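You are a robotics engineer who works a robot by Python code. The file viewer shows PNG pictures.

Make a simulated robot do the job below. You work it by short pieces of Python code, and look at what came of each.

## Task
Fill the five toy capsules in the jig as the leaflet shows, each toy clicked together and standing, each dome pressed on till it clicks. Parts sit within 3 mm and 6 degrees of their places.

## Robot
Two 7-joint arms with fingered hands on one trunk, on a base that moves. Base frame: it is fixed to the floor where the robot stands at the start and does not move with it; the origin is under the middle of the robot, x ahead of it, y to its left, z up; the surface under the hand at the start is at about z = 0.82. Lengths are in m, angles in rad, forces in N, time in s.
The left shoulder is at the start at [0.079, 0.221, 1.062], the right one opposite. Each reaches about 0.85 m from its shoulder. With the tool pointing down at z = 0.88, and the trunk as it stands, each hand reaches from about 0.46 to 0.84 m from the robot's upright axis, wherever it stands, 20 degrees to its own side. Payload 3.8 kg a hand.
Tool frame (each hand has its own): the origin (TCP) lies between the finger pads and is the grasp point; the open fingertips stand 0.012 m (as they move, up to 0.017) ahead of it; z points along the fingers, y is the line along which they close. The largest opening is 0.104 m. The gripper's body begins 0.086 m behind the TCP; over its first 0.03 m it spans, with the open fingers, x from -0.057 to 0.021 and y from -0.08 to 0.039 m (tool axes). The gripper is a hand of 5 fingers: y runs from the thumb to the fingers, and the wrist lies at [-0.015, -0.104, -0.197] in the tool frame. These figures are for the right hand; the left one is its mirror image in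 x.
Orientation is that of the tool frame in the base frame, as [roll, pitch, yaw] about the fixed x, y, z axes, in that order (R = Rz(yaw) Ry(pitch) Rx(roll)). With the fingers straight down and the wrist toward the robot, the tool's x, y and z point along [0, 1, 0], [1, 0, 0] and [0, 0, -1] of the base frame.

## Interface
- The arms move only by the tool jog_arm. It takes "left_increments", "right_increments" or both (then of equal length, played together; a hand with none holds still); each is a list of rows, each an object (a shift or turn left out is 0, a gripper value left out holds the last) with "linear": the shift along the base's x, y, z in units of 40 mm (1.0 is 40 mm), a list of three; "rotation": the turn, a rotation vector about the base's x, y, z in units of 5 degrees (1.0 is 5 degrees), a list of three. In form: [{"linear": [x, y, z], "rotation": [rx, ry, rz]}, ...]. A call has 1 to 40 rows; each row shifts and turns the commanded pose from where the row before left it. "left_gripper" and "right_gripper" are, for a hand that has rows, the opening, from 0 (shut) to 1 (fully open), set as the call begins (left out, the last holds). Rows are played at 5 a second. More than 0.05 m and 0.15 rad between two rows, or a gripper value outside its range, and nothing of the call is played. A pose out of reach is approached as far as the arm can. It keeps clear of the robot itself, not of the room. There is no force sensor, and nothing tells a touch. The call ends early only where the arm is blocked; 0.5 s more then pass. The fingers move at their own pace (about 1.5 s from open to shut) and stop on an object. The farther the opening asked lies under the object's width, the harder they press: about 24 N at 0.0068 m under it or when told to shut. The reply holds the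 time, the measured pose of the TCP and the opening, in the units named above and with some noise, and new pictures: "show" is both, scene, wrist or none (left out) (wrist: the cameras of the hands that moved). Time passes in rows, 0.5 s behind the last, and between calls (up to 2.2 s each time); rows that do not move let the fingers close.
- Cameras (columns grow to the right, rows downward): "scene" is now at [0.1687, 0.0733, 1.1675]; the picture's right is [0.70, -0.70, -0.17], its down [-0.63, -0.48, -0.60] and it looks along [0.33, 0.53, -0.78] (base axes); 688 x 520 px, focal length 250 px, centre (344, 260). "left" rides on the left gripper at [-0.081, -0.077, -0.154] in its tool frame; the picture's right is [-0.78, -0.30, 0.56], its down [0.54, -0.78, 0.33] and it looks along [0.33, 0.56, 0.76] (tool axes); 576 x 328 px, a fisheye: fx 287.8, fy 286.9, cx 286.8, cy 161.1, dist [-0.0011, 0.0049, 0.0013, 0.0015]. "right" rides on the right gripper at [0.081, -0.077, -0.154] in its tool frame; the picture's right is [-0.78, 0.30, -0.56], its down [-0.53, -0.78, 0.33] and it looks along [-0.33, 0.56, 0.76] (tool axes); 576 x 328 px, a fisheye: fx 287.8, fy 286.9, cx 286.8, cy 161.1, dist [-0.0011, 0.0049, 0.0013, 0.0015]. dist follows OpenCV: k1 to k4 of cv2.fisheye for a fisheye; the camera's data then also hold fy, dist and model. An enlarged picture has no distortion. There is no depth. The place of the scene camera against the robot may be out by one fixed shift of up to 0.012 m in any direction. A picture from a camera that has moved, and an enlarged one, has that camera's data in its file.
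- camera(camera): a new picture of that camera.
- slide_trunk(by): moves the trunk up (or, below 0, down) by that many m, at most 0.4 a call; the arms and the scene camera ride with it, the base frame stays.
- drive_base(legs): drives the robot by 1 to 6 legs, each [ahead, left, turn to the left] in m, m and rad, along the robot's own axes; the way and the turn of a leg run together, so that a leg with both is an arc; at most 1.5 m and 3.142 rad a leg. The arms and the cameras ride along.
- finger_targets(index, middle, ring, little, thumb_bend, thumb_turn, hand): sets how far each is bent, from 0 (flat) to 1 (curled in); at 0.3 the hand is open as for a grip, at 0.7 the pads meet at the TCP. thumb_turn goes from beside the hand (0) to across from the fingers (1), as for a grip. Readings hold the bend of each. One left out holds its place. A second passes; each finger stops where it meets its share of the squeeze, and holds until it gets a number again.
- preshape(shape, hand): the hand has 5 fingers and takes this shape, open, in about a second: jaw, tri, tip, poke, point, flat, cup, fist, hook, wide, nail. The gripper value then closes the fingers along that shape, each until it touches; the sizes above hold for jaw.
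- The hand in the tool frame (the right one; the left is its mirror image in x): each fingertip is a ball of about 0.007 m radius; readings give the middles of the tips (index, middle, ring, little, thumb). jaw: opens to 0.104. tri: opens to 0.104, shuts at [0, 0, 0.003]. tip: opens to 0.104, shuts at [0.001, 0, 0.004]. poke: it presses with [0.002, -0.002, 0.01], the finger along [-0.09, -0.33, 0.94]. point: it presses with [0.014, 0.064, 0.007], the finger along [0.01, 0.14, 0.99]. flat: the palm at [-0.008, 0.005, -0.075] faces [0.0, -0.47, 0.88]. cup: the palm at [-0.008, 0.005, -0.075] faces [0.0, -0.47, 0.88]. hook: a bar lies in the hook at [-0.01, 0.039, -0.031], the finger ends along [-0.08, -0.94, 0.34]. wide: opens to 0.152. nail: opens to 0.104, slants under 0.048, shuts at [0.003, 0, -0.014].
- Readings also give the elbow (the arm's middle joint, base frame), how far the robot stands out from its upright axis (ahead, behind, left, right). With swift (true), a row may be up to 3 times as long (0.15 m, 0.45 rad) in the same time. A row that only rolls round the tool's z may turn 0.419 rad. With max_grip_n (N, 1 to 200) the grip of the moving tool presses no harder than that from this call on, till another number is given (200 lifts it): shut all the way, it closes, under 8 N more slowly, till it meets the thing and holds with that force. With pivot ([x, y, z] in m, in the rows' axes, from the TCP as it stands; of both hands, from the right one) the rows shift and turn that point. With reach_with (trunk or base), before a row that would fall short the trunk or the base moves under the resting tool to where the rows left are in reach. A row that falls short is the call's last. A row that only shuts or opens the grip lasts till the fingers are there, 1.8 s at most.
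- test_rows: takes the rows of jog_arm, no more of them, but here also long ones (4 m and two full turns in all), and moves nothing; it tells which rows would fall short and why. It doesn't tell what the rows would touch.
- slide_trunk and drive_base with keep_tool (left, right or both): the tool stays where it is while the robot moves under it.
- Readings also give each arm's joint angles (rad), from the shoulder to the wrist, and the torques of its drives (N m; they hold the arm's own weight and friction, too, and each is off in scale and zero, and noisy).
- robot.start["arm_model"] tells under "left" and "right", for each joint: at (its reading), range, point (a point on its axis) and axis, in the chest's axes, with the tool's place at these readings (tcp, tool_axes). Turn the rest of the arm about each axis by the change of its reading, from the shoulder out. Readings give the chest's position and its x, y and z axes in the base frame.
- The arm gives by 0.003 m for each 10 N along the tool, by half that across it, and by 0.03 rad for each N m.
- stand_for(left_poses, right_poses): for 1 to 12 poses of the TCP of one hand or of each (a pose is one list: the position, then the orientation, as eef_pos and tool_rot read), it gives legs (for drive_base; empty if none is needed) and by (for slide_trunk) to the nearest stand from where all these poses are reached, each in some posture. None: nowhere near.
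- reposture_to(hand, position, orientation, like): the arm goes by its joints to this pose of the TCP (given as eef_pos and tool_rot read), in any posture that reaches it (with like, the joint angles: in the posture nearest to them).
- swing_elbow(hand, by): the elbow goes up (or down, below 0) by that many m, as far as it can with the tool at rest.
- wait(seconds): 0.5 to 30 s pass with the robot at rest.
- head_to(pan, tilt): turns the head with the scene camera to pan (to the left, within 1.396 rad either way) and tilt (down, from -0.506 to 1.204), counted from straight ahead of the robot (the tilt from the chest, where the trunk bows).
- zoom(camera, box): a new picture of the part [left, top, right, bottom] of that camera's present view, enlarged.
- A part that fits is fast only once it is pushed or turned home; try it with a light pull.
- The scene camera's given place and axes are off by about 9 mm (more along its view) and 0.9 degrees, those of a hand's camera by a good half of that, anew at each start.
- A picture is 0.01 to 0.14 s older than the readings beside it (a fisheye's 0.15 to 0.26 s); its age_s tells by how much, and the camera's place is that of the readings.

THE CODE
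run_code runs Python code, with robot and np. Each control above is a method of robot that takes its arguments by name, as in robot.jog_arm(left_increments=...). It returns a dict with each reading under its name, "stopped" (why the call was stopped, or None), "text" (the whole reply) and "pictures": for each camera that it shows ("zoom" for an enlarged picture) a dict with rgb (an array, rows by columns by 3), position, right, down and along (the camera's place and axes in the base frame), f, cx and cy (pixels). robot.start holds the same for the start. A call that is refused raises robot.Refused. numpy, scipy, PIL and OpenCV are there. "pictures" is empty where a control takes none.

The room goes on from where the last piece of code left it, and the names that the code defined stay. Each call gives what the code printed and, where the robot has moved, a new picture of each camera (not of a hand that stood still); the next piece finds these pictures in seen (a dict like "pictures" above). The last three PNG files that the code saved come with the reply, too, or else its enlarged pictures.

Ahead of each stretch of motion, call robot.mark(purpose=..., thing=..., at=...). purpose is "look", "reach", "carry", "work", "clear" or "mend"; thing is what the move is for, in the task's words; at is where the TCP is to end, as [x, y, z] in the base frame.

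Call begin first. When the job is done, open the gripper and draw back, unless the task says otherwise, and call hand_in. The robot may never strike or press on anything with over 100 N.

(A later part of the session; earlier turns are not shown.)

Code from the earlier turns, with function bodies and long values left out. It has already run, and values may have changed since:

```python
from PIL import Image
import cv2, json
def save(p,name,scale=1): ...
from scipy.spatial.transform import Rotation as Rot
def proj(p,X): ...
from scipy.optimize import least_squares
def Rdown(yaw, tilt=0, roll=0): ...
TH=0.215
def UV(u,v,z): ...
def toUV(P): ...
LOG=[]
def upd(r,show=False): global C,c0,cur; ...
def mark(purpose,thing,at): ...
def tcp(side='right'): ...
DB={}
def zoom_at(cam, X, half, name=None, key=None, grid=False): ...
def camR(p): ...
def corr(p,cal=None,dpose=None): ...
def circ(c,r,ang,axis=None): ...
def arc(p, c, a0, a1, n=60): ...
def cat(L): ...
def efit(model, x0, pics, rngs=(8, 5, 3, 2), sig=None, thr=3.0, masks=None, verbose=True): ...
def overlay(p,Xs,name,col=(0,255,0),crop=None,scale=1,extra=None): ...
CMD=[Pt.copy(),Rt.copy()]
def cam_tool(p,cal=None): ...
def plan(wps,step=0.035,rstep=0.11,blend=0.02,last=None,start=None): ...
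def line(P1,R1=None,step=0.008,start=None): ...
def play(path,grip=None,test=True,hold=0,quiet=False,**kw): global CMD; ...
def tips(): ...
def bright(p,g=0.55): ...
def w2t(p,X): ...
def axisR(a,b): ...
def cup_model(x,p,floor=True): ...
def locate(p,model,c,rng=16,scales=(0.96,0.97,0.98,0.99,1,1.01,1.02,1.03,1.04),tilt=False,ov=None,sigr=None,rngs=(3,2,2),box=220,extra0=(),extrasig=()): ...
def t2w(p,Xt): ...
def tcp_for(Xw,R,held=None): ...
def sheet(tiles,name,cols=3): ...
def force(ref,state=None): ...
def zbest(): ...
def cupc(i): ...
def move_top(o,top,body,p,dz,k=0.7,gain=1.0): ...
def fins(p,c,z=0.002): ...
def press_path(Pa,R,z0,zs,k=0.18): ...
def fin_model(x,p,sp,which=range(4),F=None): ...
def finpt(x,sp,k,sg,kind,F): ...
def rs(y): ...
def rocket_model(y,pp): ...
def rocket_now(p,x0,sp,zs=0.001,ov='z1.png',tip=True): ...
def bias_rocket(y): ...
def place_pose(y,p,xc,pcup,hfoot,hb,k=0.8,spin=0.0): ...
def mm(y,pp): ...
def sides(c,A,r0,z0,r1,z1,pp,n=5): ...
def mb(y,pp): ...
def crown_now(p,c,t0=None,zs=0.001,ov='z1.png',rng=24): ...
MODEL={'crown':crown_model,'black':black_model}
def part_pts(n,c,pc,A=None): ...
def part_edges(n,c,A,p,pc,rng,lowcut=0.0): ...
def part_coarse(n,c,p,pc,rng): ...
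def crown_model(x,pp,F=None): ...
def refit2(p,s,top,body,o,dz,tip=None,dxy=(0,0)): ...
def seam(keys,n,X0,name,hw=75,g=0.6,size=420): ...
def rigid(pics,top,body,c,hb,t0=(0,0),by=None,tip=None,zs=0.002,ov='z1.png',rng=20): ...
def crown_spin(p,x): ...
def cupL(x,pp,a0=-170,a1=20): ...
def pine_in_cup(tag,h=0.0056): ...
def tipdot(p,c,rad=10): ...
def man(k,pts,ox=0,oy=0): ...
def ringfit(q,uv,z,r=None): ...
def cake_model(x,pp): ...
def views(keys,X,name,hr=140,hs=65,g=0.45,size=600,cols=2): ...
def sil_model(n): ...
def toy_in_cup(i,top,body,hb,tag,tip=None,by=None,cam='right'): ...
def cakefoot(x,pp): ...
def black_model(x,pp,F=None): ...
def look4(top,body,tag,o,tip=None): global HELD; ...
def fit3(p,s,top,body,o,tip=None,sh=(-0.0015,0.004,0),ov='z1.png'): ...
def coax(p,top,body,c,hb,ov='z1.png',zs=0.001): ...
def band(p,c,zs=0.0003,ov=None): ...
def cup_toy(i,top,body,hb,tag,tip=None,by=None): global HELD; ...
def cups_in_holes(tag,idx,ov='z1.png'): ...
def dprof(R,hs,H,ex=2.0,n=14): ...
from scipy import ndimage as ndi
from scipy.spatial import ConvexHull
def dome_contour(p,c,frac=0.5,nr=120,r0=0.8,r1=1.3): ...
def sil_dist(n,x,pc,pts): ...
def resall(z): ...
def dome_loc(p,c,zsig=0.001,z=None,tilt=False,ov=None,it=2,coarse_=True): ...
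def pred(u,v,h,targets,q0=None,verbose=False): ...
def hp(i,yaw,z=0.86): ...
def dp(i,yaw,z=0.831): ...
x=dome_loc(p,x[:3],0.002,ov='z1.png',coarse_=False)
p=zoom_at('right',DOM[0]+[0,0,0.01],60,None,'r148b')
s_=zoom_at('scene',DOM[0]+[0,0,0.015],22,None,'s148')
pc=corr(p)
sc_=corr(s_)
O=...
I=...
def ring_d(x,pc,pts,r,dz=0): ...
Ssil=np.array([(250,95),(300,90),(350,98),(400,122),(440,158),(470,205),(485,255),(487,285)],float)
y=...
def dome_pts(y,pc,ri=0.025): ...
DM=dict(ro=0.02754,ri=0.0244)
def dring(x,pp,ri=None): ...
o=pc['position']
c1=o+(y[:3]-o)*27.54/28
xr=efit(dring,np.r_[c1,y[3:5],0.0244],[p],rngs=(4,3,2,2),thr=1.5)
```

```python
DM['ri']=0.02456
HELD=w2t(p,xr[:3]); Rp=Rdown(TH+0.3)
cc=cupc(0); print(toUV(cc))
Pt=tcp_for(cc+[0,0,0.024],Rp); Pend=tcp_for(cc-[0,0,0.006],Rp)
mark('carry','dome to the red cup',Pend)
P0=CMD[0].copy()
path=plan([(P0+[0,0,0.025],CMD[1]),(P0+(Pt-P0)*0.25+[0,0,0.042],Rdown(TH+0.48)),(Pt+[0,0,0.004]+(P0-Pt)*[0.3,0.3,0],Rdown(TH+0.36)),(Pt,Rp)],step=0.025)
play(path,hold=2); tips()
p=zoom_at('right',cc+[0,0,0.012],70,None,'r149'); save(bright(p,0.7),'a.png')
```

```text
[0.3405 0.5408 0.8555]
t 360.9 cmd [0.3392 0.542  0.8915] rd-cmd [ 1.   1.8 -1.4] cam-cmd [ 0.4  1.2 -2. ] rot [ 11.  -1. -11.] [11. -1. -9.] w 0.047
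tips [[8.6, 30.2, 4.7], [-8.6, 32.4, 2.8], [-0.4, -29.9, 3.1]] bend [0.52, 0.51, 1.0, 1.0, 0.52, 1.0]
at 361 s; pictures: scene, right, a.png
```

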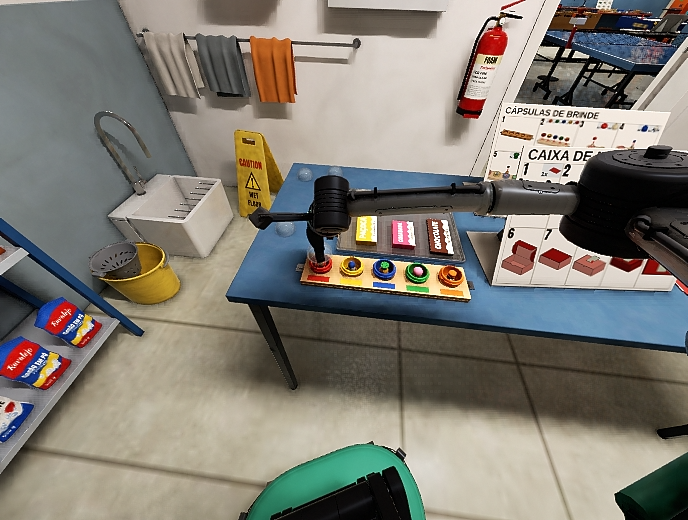

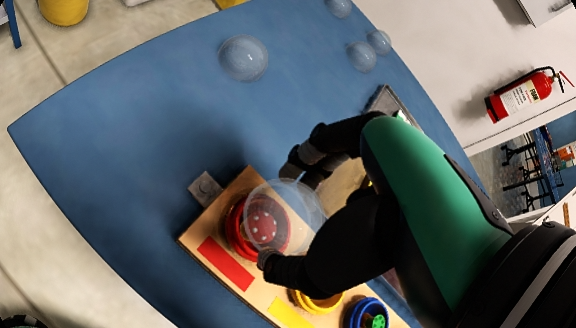

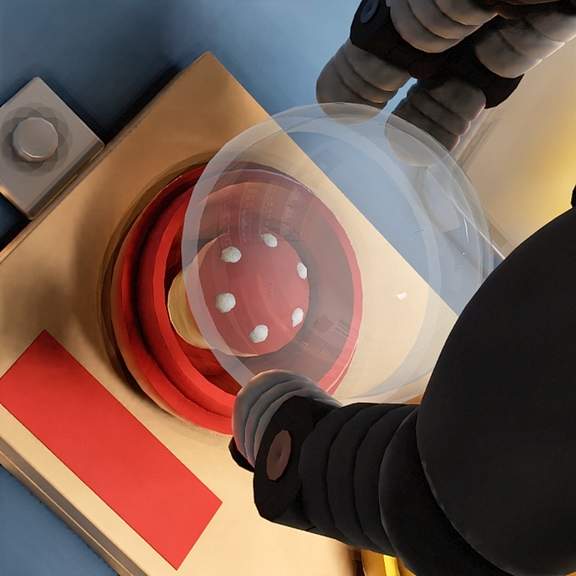

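```python
def tool_R(p): return camR(corr(p))@camR(cam_tool(p)).T
def dome_held(p,held,rngs=(5,3,2,2),t0=None):
    pc=corr(p); c=t2w(p,held); x=efit(dring,np.r_[c,t0 if t0 is not None else [0,0]],[p],rngs=rngs,thr=1.0,verbose=False)
    e=np.concatenate([((proj(pc,dring(x,pc)[0])-mm)*n).sum(1)[ok] for mm,n,ok in efit.obs])
    print('dome in %d/240 uv %s tool %s lean uv deg %s'%((np.abs(e)<1).sum(),toUV(x[:3]),(w2t(p,x[:3])*1e3).round(2),np.degrees(toUV(axisR(*x[3:5])[:,2])[:2]).round(1))); return x
def dome_cup(i,tag,held,rng=22,cup0=None):
    cc=cupc(i) if cup0 is None else cup0
    p=zoom_at('right',(cc+tcp()[0]+CMD[1]@held)/2,68,None,'r'+tag); pc=corr(p)
    xd=dome_held(p,held)
    xc=locate(p,lambda x,pp:cup_model(x,pp,False),cc,rng=rng,tilt=True,rngs=(5,4,3,2,2),scales=(0.985,1,1.015))
    print('dome - cup uv mm',(toUV(xd[:3]-xc[:3])*1e3).round(2),'cup lean',np.degrees(toUV(axisR(*xc[3:5])[:,2])[:2]).round(1))
    overlay(bright(p,0.7),dring(xd,pc)[0],'z1.png',scale=1.5,extra=[(cup_model(xc,pc,False)[0],(0,255,255))])
    return p,xd,xc
p,xd,xc=dome_cup(0,'149',HELD)
```

```text
dome in 214/240 uv [0.341  0.5421 0.8773] tool [-1.6   0.96 12.14] lean uv deg [0.  1.5]
score 0.86 in 144/180 uv [0.3402 0.5406 0.855 ] tool [-3.  -0.4 34.4] tilt deg [-0. -0.]
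dome - cup uv mm [ 0.84  1.47 22.29] cup lean [-0.  0.]
at 361 s; pictures: z1.png
```

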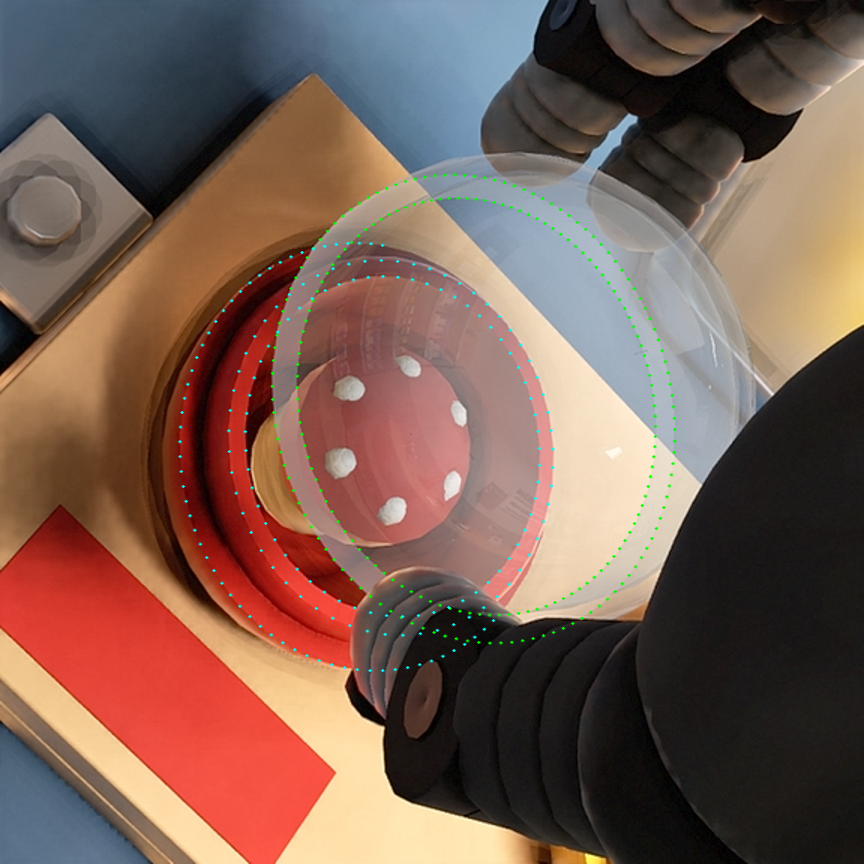

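```python
def dome_goal(p,xd,xc,dz,g=1.0,gl=1.0):
    held=w2t(p,xd[:3]); n=axisR(*xd[3:5])[:,2]; Rc=Rot.from_rotvec(gl*np.cross(n,[0,0,1.])).as_matrix(); R=Rc@CMD[1]
    d=xc[:3]+[0,0,dz]-xd[:3]; d[:2]*=g
    return CMD[0]+CMD[1]@held+d-R@held,R
HELD=w2t(p,xd[:3])
P1,R1=dome_goal(p,xd,xc,0.003)
path=plan([(P1+[0,0,0.010],R1),(P1,R1)],step=0.008)
play(path,hold=2)
p,xd,xc=dome_cup(0,'150',HELD,rng=10,cup0=xc[:3])
```

```text
t 362.4 cmd [0.3383 0.5402 0.8722] rd-cmd [0.2 1.3 0.5] cam-cmd [ 1.5  0.6 -0.8] rot [ 7.  3. -9.] [ 6.  2. -8.] w 0.0472
dome in 202/240 uv [0.3413 0.5396 0.8592] tool [-1.95  0.94 12.18] lean uv deg [-0.   0.4]
score 0.78 in 147/180 uv [0.3409 0.5402 0.8555] tool [-1.3  0.7 15.8] tilt deg [ 0.1 -0. ]
dome - cup uv mm [ 0.43 -0.63  3.64] cup lean [-0.1 -0.1]
at 362 s; pictures: scene, right, z1.png
```

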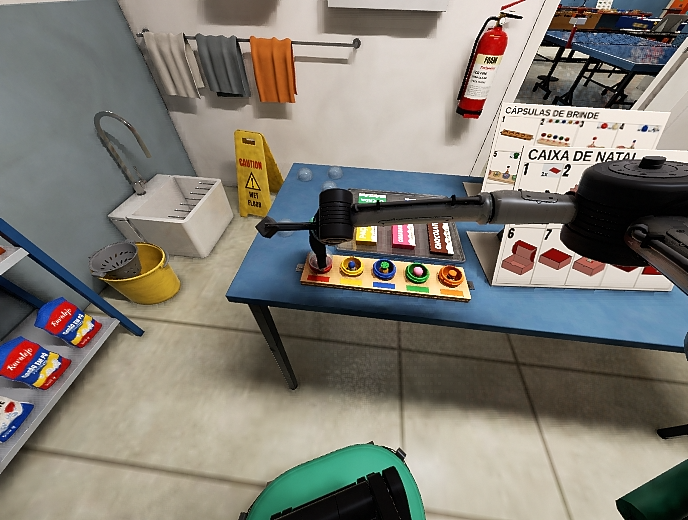

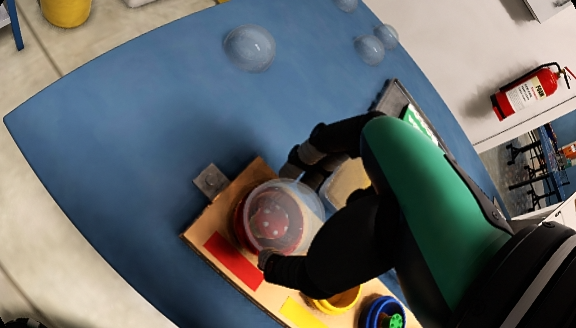

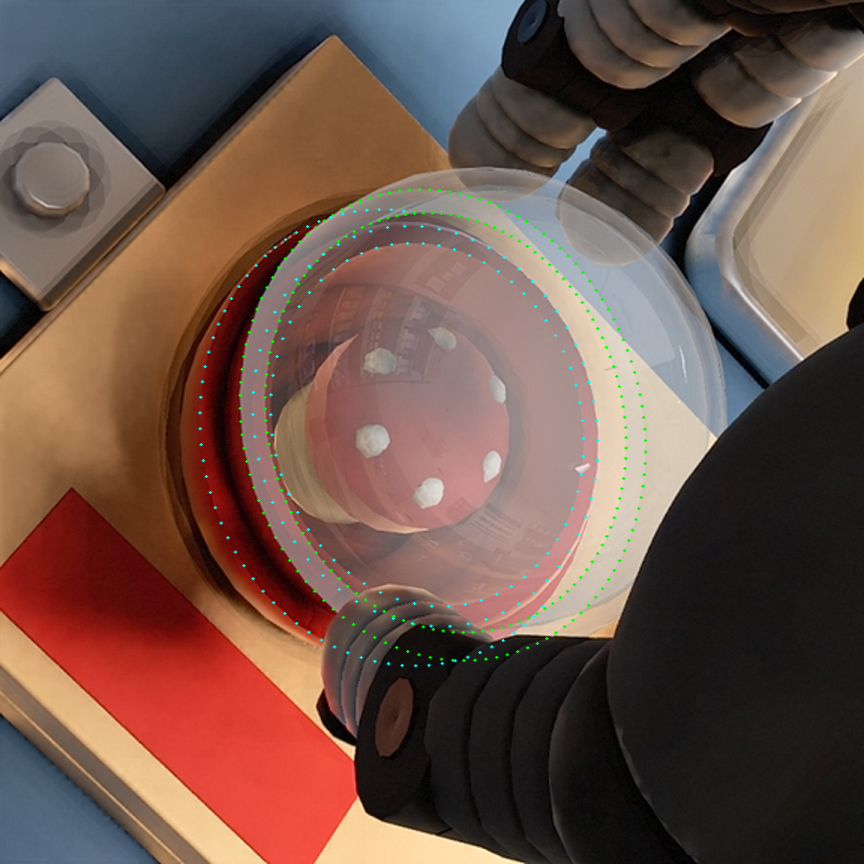

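```python
ref0=cur
HELD=w2t(p,xd[:3])
P1,R1=dome_goal(p,xd,xc,-0.0045,g=0.7,gl=0)
path=[(P1+[0,0,dz],R1) for dz in (0.0065,0.004,0.002,0)]
play(path,hold=2); force(ref0); tips()
p,xd,xc=dome_cup(0,'151',HELD,rng=6,cup0=xc[:3])
```

```text
t 363.8 cmd [0.338  0.5407 0.8641] rd-cmd [1.2 1.7 3.8] cam-cmd [ 1.4 -0.   2.4] rot [ 9.  3. -9.] [  7.   3. -11.] w 0.0472
dtau [-2.92 -0.79 -2.34 -0.8   0.4   0.07 -0.07] force on hand N [-1.  -1.3  6.9]
tips [[8.6, 30.2, 4.7], [-8.6, 32.4, 2.8], [-0.4, -29.9, 3.1]] bend [0.52, 0.51, 1.0, 1.0, 0.52, 1.0]
dome in 179/240 uv [0.3408 0.5394 0.8549] tool [-2.    0.9  11.45] lean uv deg [ 2.  -0.3]
score 0.73 in 144/180 uv [0.3399 0.5398 0.8563] tool [-1.3  0.1 10.1] tilt deg [ 1.5 -3. ]
dome - cup uv mm [ 0.95 -0.36 -1.34] cup lean [-3.2 -0.8]
at 364 s; pictures: scene, right, z1.png
```

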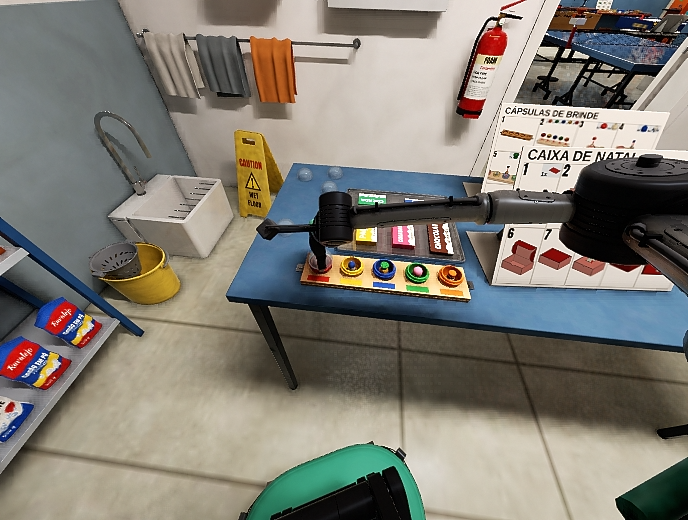

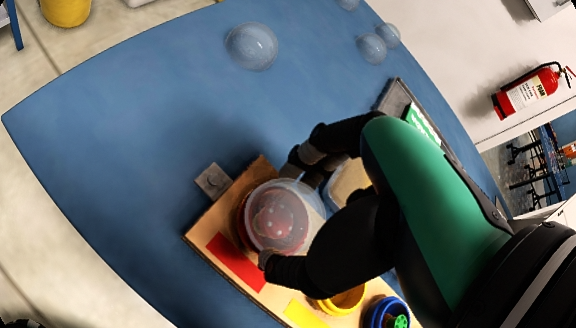

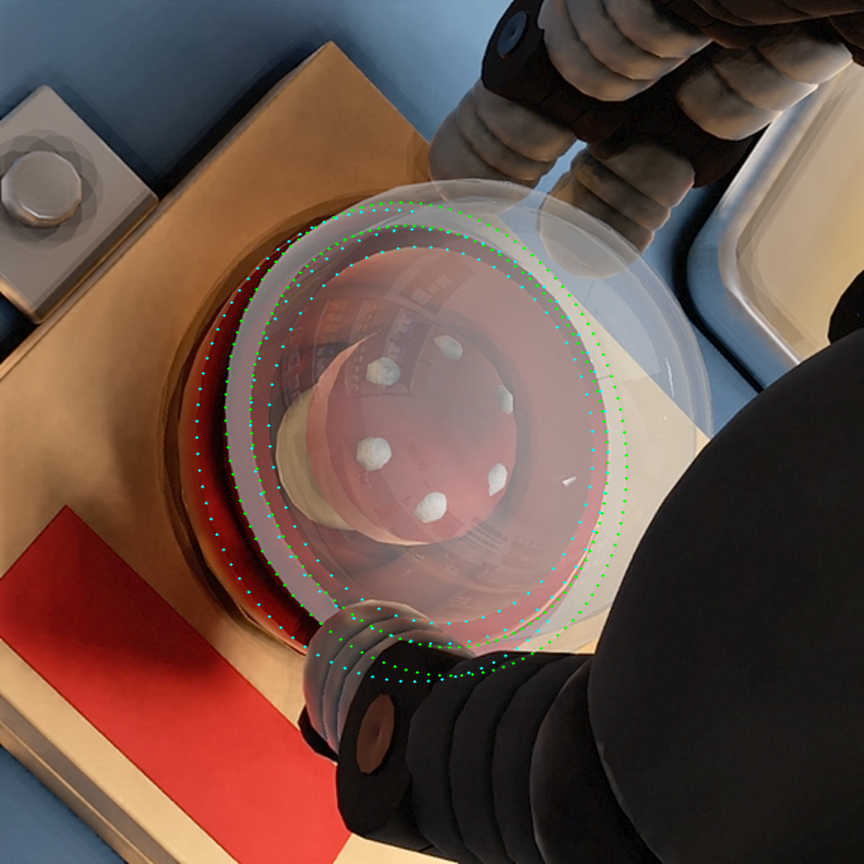

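```python
p2=zoom_at('right',xd[:3],52,None,'r151b')
im=p2['rgb'].astype(float); im=np.clip((im-20)*1.3,0,255).astype(np.uint8)
Image.fromarray(im).resize((1152,1152),Image.BICUBIC).save('a.png')
s_=zoom_at('scene',cupc(0)+[0,0,0.005],20,None,'s151'); save(bright(s_,0.7),'b.png')
```

```text
at 364 s; pictures: a.png, b.png
```

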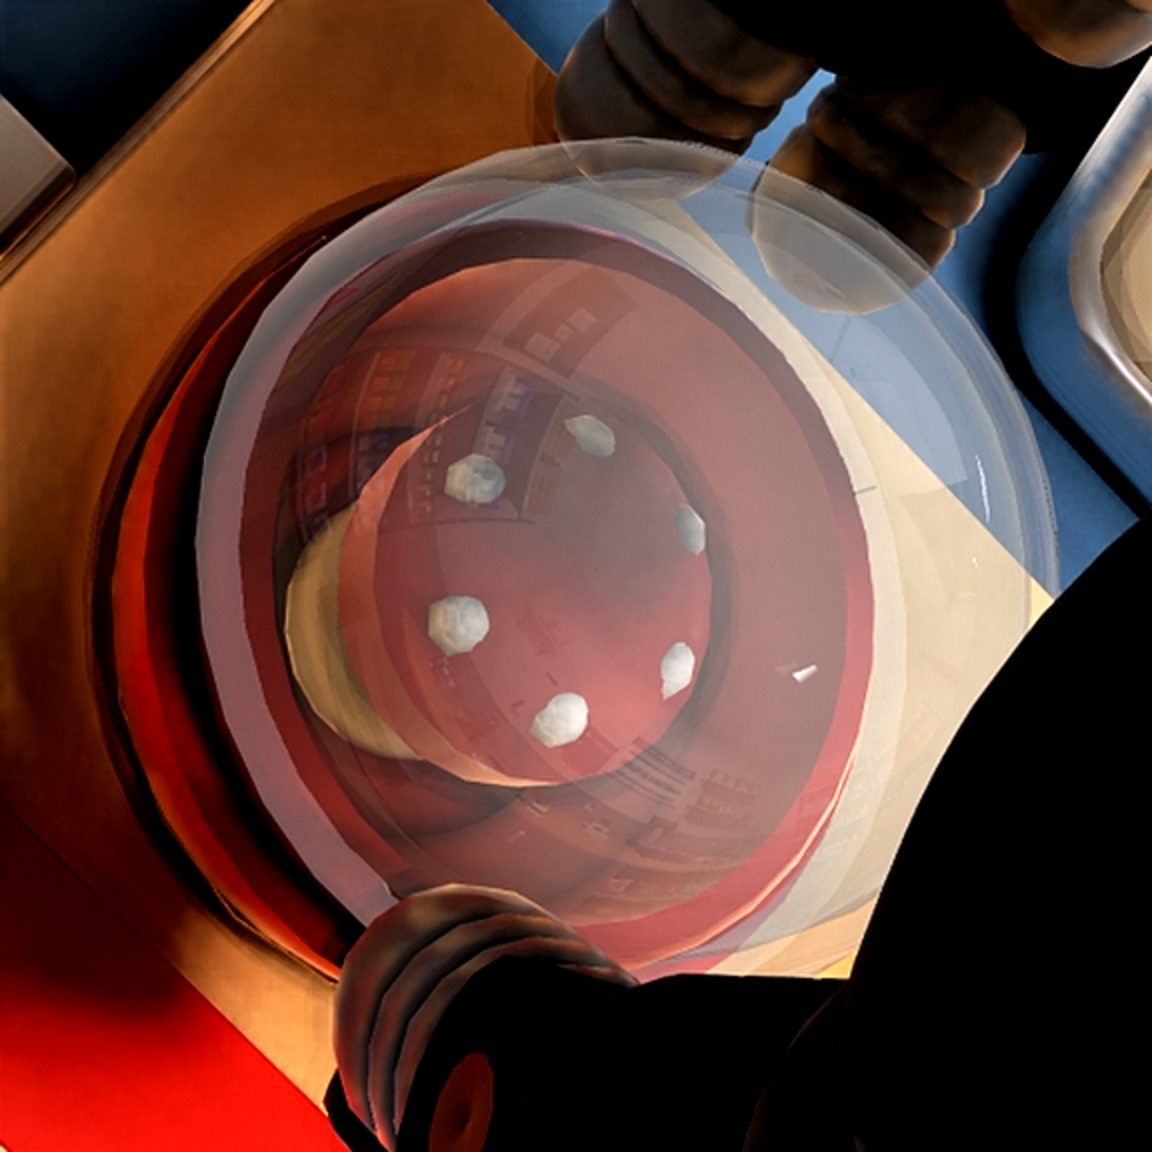

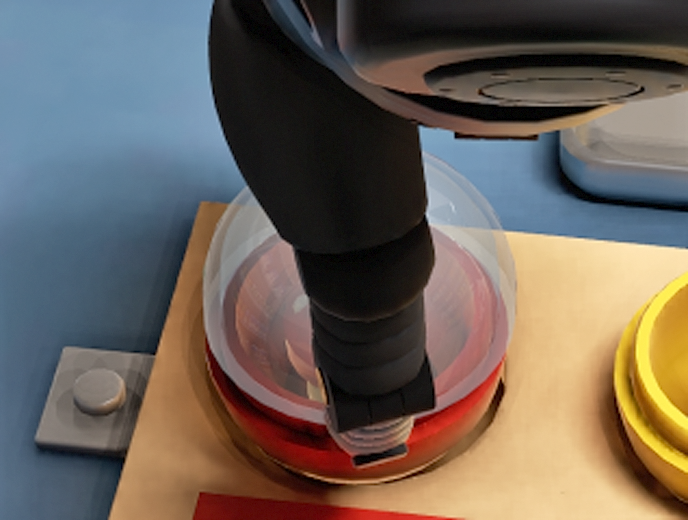

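```python
mark('mend','dome on the red cup',CMD[0]+UV(-0.001,0.0003,-0.002))
P1=CMD[0].copy(); 
path=[(P1+UV(0,0,0.003),CMD[1]),(P1+UV(-0.0006,0.0002,0.0055),CMD[1]),(P1+UV(-0.0011,0.0003,0.0055),CMD[1])]
play(path,hold=2); force(ref0)
p,xd,xc=dome_cup(0,'152',w2t(p,xd[:3]),rng=6,cup0=np.r_[xc[:2],0.8555])
```

```text
t 364.9 cmd [0.3369 0.541  0.8696] rd-cmd [ 1.7  1.2 -0.9] cam-cmd [ 1.6  2.  -0.5] rot [ 7.  3. -9.] [  6.   4. -10.] w 0.047
dtau [-0.3  -0.54 -0.07 -0.04 -0.01  0.04  0.03] force on hand N [-0.2 -0.6  0.6]
dome in 200/240 uv [0.3402 0.5416 0.8566] tool [-2.2   1.06 12.42] lean uv deg [0.5 0.4]
score 0.57 in 81/180 uv [0.338  0.5409 0.8585] tool [-2.3 -1.3 10.5] tilt deg [0.2 0.6]
dome - cup uv mm [ 2.21  0.77 -1.86] cup lean [ 0.5 -0.3]
at 365 s; pictures: scene, z1.png
```

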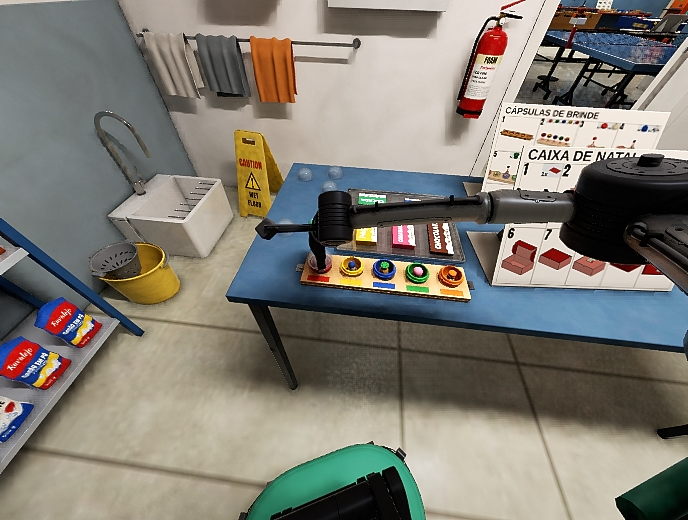

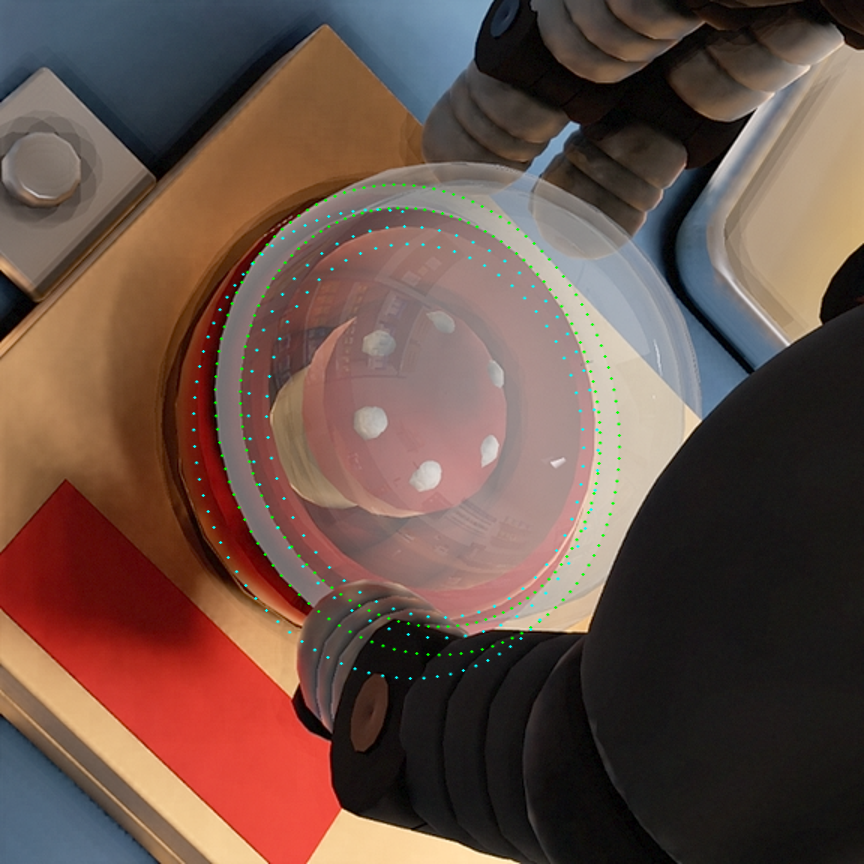

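```python
def cup_under(p,xd,c,tilt=False,span=2.0,verbose=True):
    pc=corr(p); D=proj(pc,np.vstack([circ(xd[:3],r,np.linspace(0,2*np.pi,720),axisR(*xd[3:5]))[0] for r in (DM['ro'],DM['ri'])]))
    from scipy.spatial import cKDTree
    T=cKDTree(D); dark=ndi.gaussian_filter(p['rgb'].astype(float).max(2),2)<45; dark=ndi.binary_dilation(dark,iterations=4)
    def mask(m):
        mi=np.clip(m.astype(int),0,np.array(dark.shape[::-1])-1); return (T.query(m)[0]>2.0)&~dark[mi[:,1],mi[:,0]]
    model=lambda x,pp:cup_model(x,pp,False); best=[]
    for du in (-span,-span/2,0,span/2,span):
        for dv in (-span,-span/2,0,span/2,span):
            x0=np.r_[c[:3]+UV(du*1e-3,dv*1e-3,0),0,0]
            try: x=efit(model,x0,[p],rngs=(4,3,2),sig=[1,1,0.01,1 if tilt else 1e-6,1 if tilt else 1e-6],thr=1.0,masks=[mask],verbose=False)
            except Exception: continue
            e=np.concatenate([((proj(pc,model(x,pc)[0])-mm)*n).sum(1)[ok] for mm,n,ok in efit.obs]); best.append(((np.abs(e)<0.7).sum(),x))
    best.sort(key=lambda b:-b[0]); n,x=best[0]
    if verbose: print('cup in %d/180 uv %s tool %s lean %s'%(n,toUV(x[:3]),(w2t(p,x[:3])*1e3).round(2),np.degrees(toUV(axisR(*x[3:5])[:,2])[:2]).round(1)))
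    return x
def dome_cup(i,tag,held,cup0=None,tilt=False,span=2.0,p=None,half=58):
    cc=cupc(i) if cup0 is None else cup0
    if p is None: p=zoom_at('right',(cc+tcp()[0]+CMD[1]@held)/2,half,None,'r'+tag)
    pc=corr(p); xd=dome_held(p,held); xc=cup_under(p,xd,cc,tilt,span)
    print('dome - cup uv mm',(toUV(xd[:3]-xc[:3])*1e3).round(2))
    overlay(bright(p,0.7),dring(xd,pc)[0],'z1.png',scale=1.5,extra=[(cup_model(xc,pc,False)[0],(0,255,255))])
    return p,xd,xc
for k in ('r150','r151','r151b'):
    print(k); pp=DB[k]; a=dome_held(pp,np.array([-0.002,0.001,0.012])); b=cup_under(pp,a,UV(0.3405,0.5403,0.8555),tilt=True); print('   dome-cup',(toUV(a[:3]-b[:3])*1e3).round(2))
p,xd,xc=dome_cup(0,'152b',w2t(p,xd[:3]),cup0=UV(0.3405,0.541,0.8555),tilt=True)
```

```text
r150
dome in 203/240 uv [0.3413 0.5396 0.8592] tool [-1.95  0.94 12.17] lean uv deg [-0.   0.4]
cup in 135/180 uv [0.3409 0.5403 0.8556] tool [-1.29  0.63 15.72] lean [ 0.  -0.1]
   dome-cup [ 0.48 -0.66  3.53]
r151
dome in 178/240 uv [0.3408 0.5394 0.8549] tool [-2.    0.9  11.46] lean uv deg [ 2.  -0.3]
cup in 113/180 uv [0.3399 0.5398 0.8562] tool [-1.35  0.1  10.16] lean [-3.2 -0.8]
   dome-cup [ 0.95 -0.35 -1.32]
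r151b
dome in 182/240 uv [0.3408 0.5394 0.855 ] tool [-1.96  0.86 11.37] lean uv deg [ 2.  -0.3]
cup in 117/180 uv [0.3399 0.5397 0.8562] tool [-1.37  0.12 10.16] lean [-3.2 -0.8]
   dome-cup [ 0.87 -0.32 -1.22]
dome in 206/240 uv [0.3401 0.5417 0.8568] tool [-2.12  1.   12.26] lean uv deg [0.5 0.2]
cup in 123/180 uv [0.3414 0.5416 0.8557] tool [-2.59  2.23 13.29] lean [ 0.1 -0.3]
dome - cup uv mm [-1.32  0.06  1.03]
at 365 s; pictures: z1.png
```

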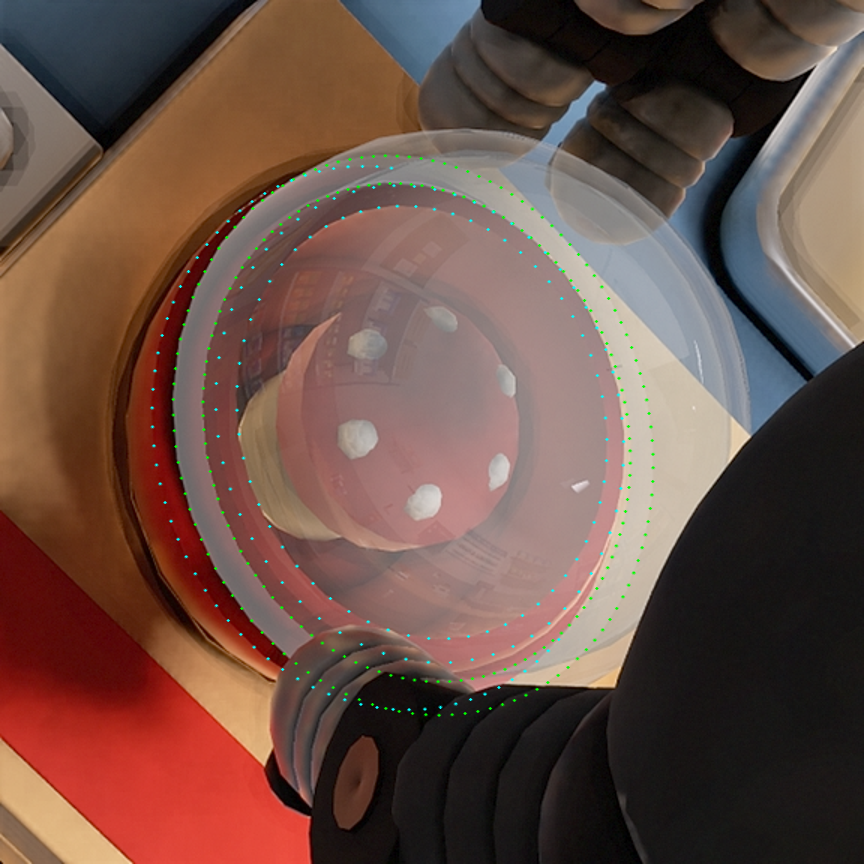

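```python
def rect(p,c,z,half=0.06,res=1.5e-4):
    pc=corr(p); g=np.arange(-half,half,res); U,V=np.meshgrid(g,g,indexing='ij'); X=np.r_[c[:2],z]+U.reshape(-1,1)*UV(1,0,0)+V.reshape(-1,1)*UV(0,1,0)
    q=proj(pc,X).reshape(len(g),len(g),2).astype(np.float32)-0.5
    return cv2.remap(p['rgb'],q[...,0],q[...,1],cv2.INTER_LINEAR)[::-1,::-1]
cA=UV(0.34,0.541,0)
R_=[rect(DB[k],cA,z-0.019) for k,z in (('r149',0.855),('r150',0.8556),('r151',0.8555),('r152',0.8557))]
sheet([r for r in R_],'a.png',2)
def edges(r): 
    g=cv2.GaussianBlur(r.astype(np.float32),(0,0),1.2); return np.sqrt(sum(cv2.Sobel(g[...,c],cv2.CV_32F,1,0)**2+cv2.Sobel(g[...,c],cv2.CV_32F,0,1)**2 for c in range(3)))
E=[edges(r) for r in R_]
for box in [(95,95,190,260),(215,625,420,720)]:
    l,t,r_,b=box
    for j in range(4):
        m=cv2.matchTemplate(E[j][t-25:b+25,l-25:r_+25],E[1][t:b,l:r_],cv2.TM_CCOEFF_NORMED); iy,ix=np.unravel_index(m.argmax(),m.shape); print(box,j,'jig seen shifted uv mm',-(iy-25)*0.15,-(ix-25)*0.15,round(m.max(),2))
```

```text
(95, 95, 190, 260) 0 jig seen shifted uv mm -0.75 0.44999999999999996 0.79
(95, 95, 190, 260) 1 jig seen shifted uv mm 0.0 0.0 1.0
(95, 95, 190, 260) 2 jig seen shifted uv mm -1.05 -0.8999999999999999 0.78
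(95, 95, 190, 260) 3 jig seen shifted uv mm -3.0 1.2 0.78
(215, 625, 420, 720) 0 jig seen shifted uv mm -0.75 -1.05 0.96
(215, 625, 420, 720) 1 jig seen shifted uv mm 0.0 0.0 1.0
(215, 625, 420, 720) 2 jig seen shifted uv mm -1.05 -1.7999999999999998 0.97
(215, 625, 420, 720) 3 jig seen shifted uv mm -0.3 0.15 0.96
at 365 s; pictures: a.png
```

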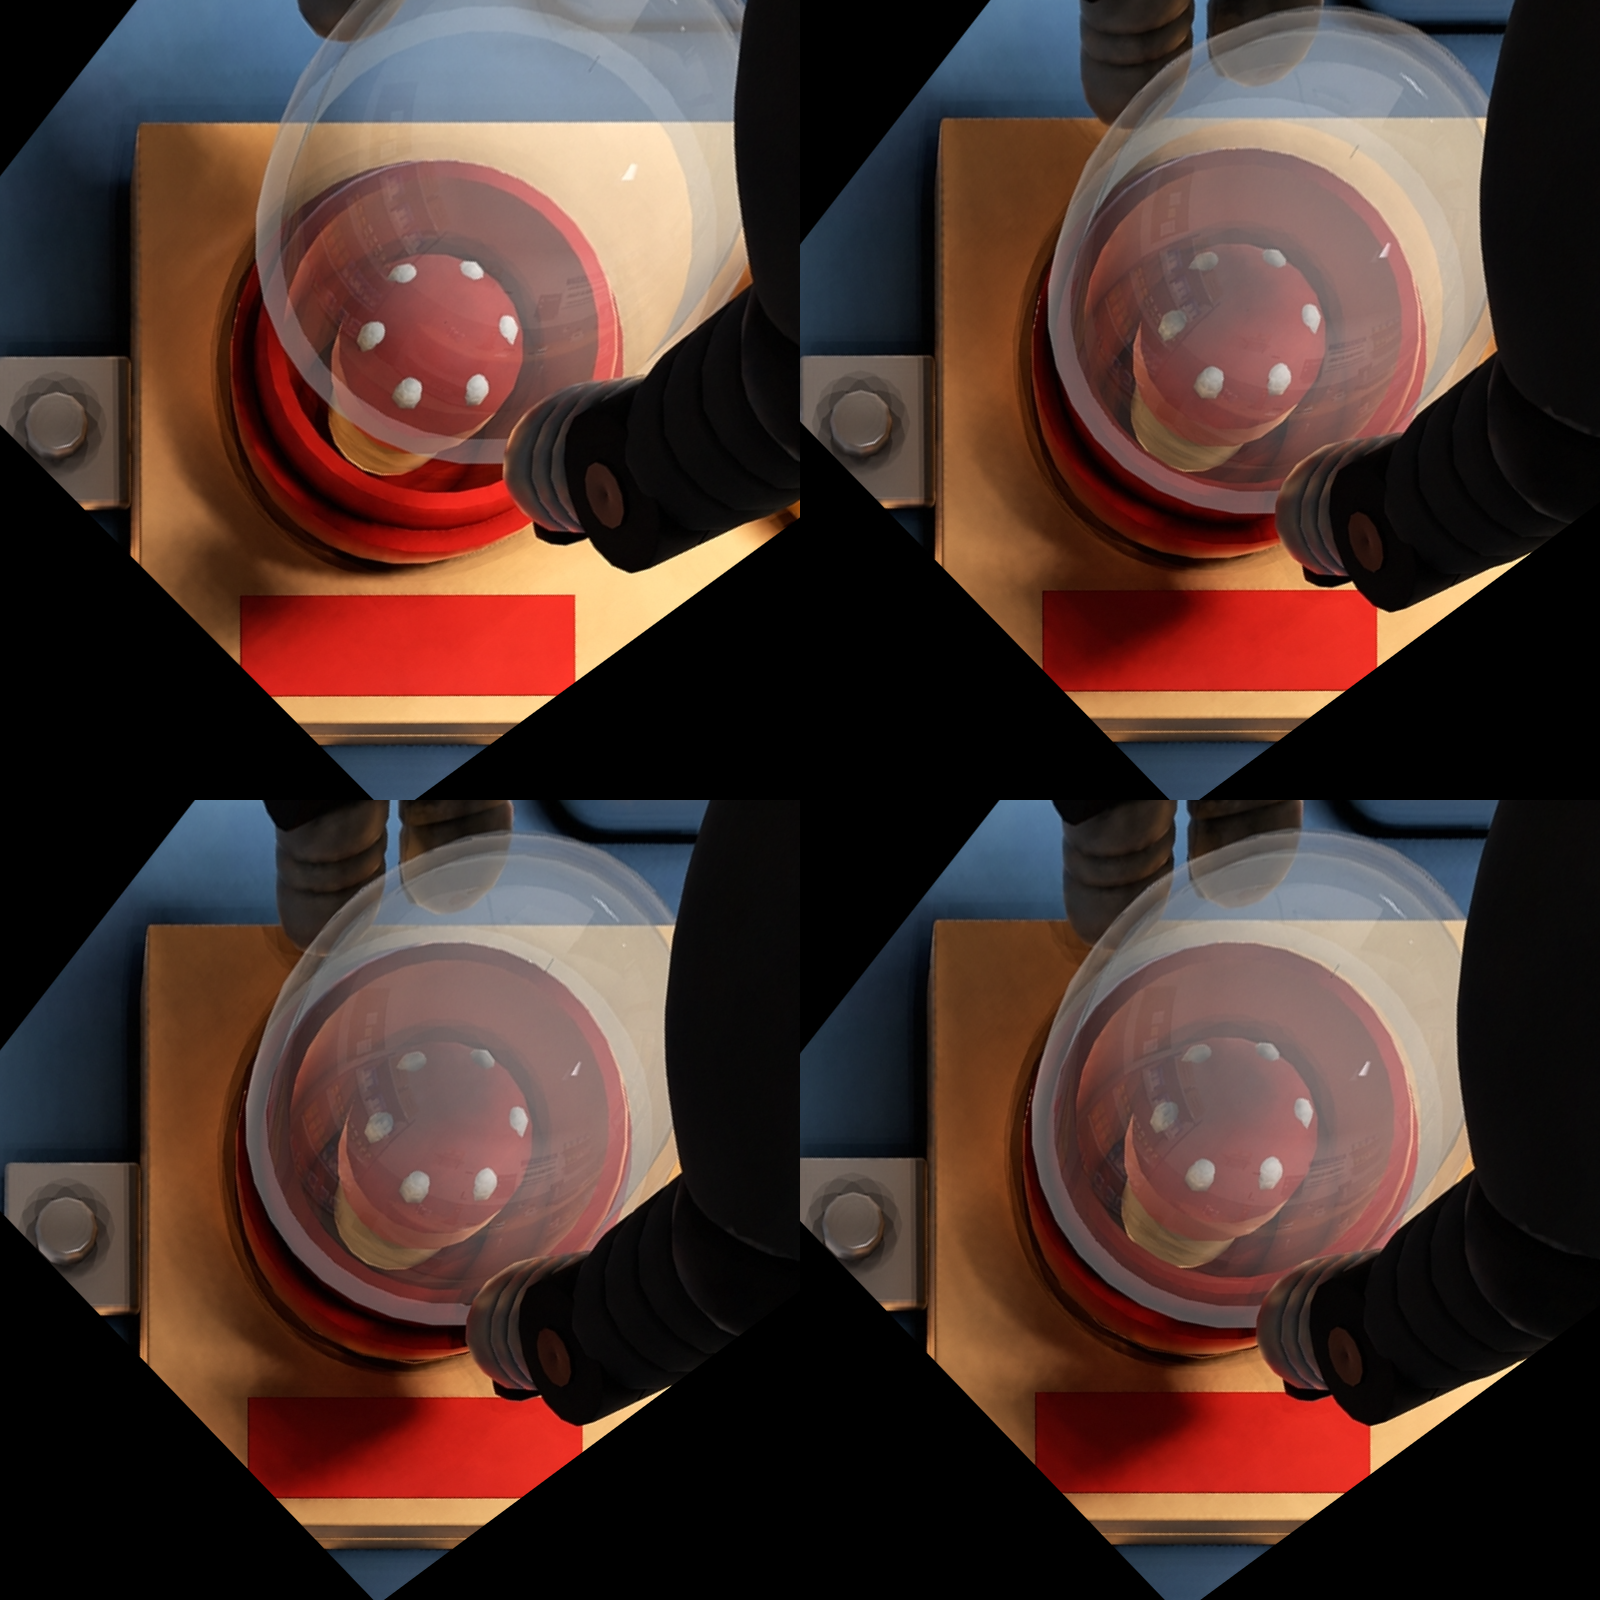

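```python
HELD=w2t(p,xd[:3])
P1=CMD[0]+UV(0.0010,0.0,-0.0005)
play([(P1,CMD[1])],hold=2); 
p,xd,xc=dome_cup(0,'153',HELD,cup0=xc[:3],tilt=True)
```

```text
t 365.6 cmd [0.3379 0.541  0.8691] rd-cmd [ 0.8  1.2 -0.8] cam-cmd [ 0.7  2.1 -0.4] rot [ 7.  3. -9.] [  6.   5. -10.] w 0.047
dome in 202/240 uv [0.3399 0.5421 0.8566] tool [-1.64  0.82 12.07] lean uv deg [ 0.4 -0.1]
cup in 114/180 uv [0.3413 0.5416 0.8558] tool [-2.53  1.96 12.83] lean [ 0.1 -0.2]
dome - cup uv mm [-1.34  0.5   0.78]
at 366 s; pictures: scene, z1.png
```

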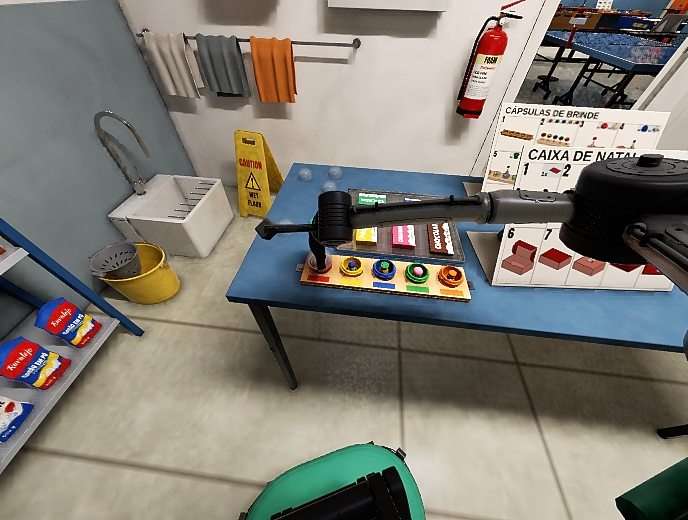

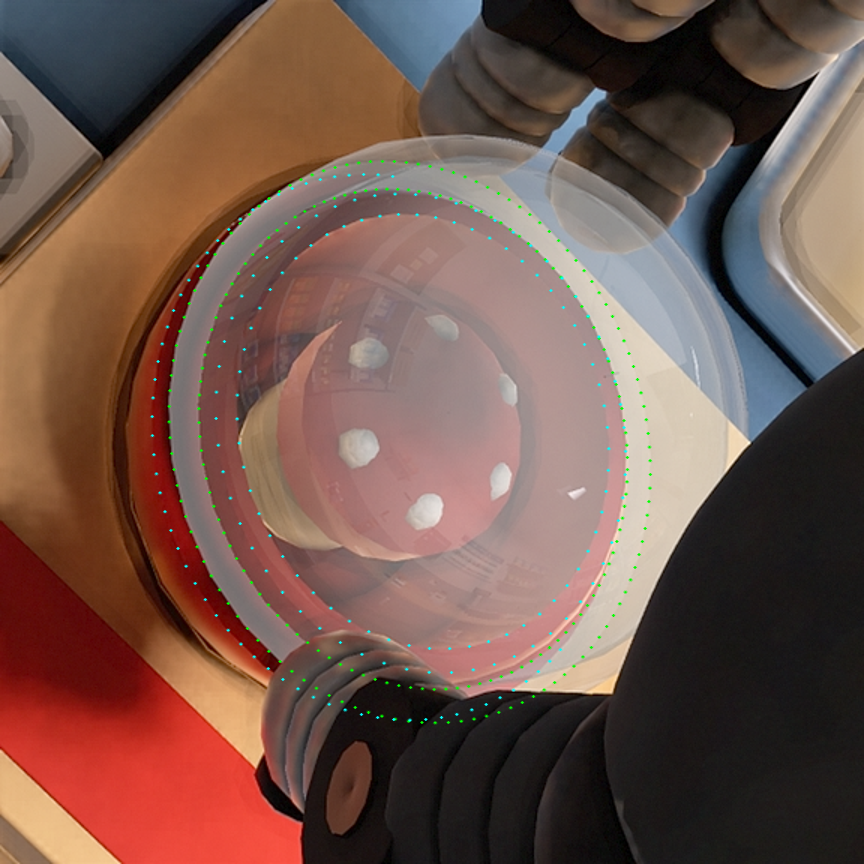

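```python
def dome_pose(p,xd,lean,off,xc):
    """command that gives the dome's axis the lean (uv, rad) and puts its rim centre at cup rim centre + off (uv mm)"""
    held=w2t(p,xd[:3]); n=axisR(*xd[3:5])[:,2]; nt=UV(lean[0],lean[1],1); nt/=np.linalg.norm(nt)
    R=Rot.from_rotvec(np.cross(n,nt)).as_matrix()@CMD[1]
    d=xc[:3]+UV(*off)*1e-3-xd[:3]
    return CMD[0]+CMD[1]@held+d-R@held,R
HELD=w2t(p,xd[:3])
d=np.array([-0.95,0.3])
P1,R1=dome_pose(p,xd,d*0.075,[-1.4,0.4,0.9],xc)
play(line(P1,R1,step=0.0005)[-1:],hold=2); force(ref0)
p,xd,xc=dome_cup(0,'154',HELD,cup0=xc[:3],tilt=True)
```

```text
t 366.3 cmd [0.3369 0.5412 0.869 ] rd-cmd [ 1.5  1.8 -1.7] cam-cmd [ 0.3  1.5 -0.6] rot [ 10.   3. -10.] [ 8.  2. -8.] w 0.047
dtau [-0.49 -1.08 -0.39 -0.23  0.    0.   -0.02] force on hand N [-0.3 -0.3  1.1]
dome in 133/240 uv [0.34   0.5412 0.855 ] tool [-1.96  1.15 13.61] lean uv deg [-1.6  1.3]
cup in 105/180 uv [0.3408 0.5407 0.8557] tool [-2.72  1.82 12.95] lean [-0.2 -0.1]
dome - cup uv mm [-0.8   0.54 -0.72]
at 366 s; pictures: scene, right, z1.png
```

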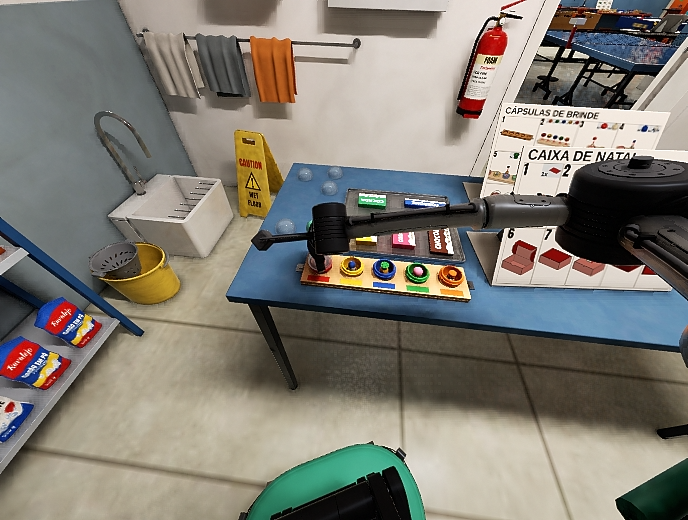

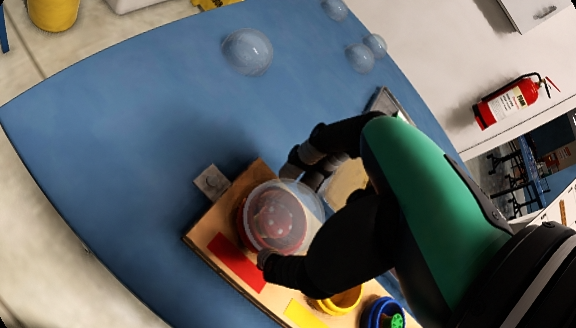

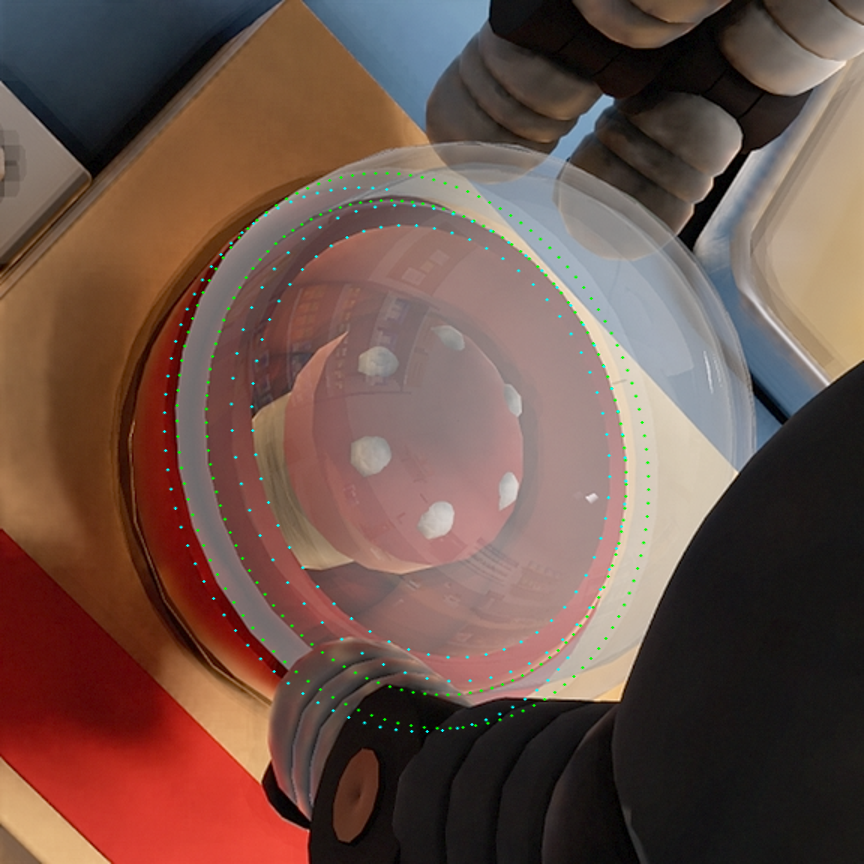

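```python
NT=np.array([0,0,-1.])   # dome axis in the tool
def dome_held(p,held,rngs=(5,3,2,2),t0=None):
    global NT
    pc=corr(p); n0=tool_R(p)@NT; best=[]
    for dd in ([0,0,0],[.6,0,0],[-.6,0,0],[0,.6,0],[0,-.6,0],[0,0,-1]):
        c=t2w(p,held+np.array(dd)*1e-3); x=efit(dring,np.r_[c,-n0[1],n0[0]],[p],rngs=rngs,thr=1.0,verbose=False)
        e=np.concatenate([((proj(pc,dring(x,pc)[0])-mm)*n).sum(1)[ok] for mm,n,ok in efit.obs]); best.append(((np.abs(e)<1).sum(),x))
    best.sort(key=lambda b:-b[0]); k,x=best[0]; NT=tool_R(p).T@axisR(*x[3:5])[:,2]
    print('dome in %d/240 uv %s tool %s lean uv deg %s'%(k,toUV(x[:3]),(w2t(p,x[:3])*1e3).round(2),np.degrees(toUV(axisR(*x[3:5])[:,2])[:2]).round(1))); return x
NT=tool_R(DB['r153']).T@np.array([0.005,0,1.])
p,xd,xc=dome_cup(0,'154',HELD,cup0=xc[:3],tilt=True,p=p)
```

```text
dome in 205/240 uv [0.3398 0.5414 0.8561] tool [-1.78  1.01 12.49] lean uv deg [-4.4  1.5]
cup in 130/180 uv [0.3408 0.5407 0.8557] tool [-2.71  1.81 12.92] lean [-0.2 -0.1]
dome - cup uv mm [-1.06  0.65  0.36]
at 366 s; pictures: z1.png
```

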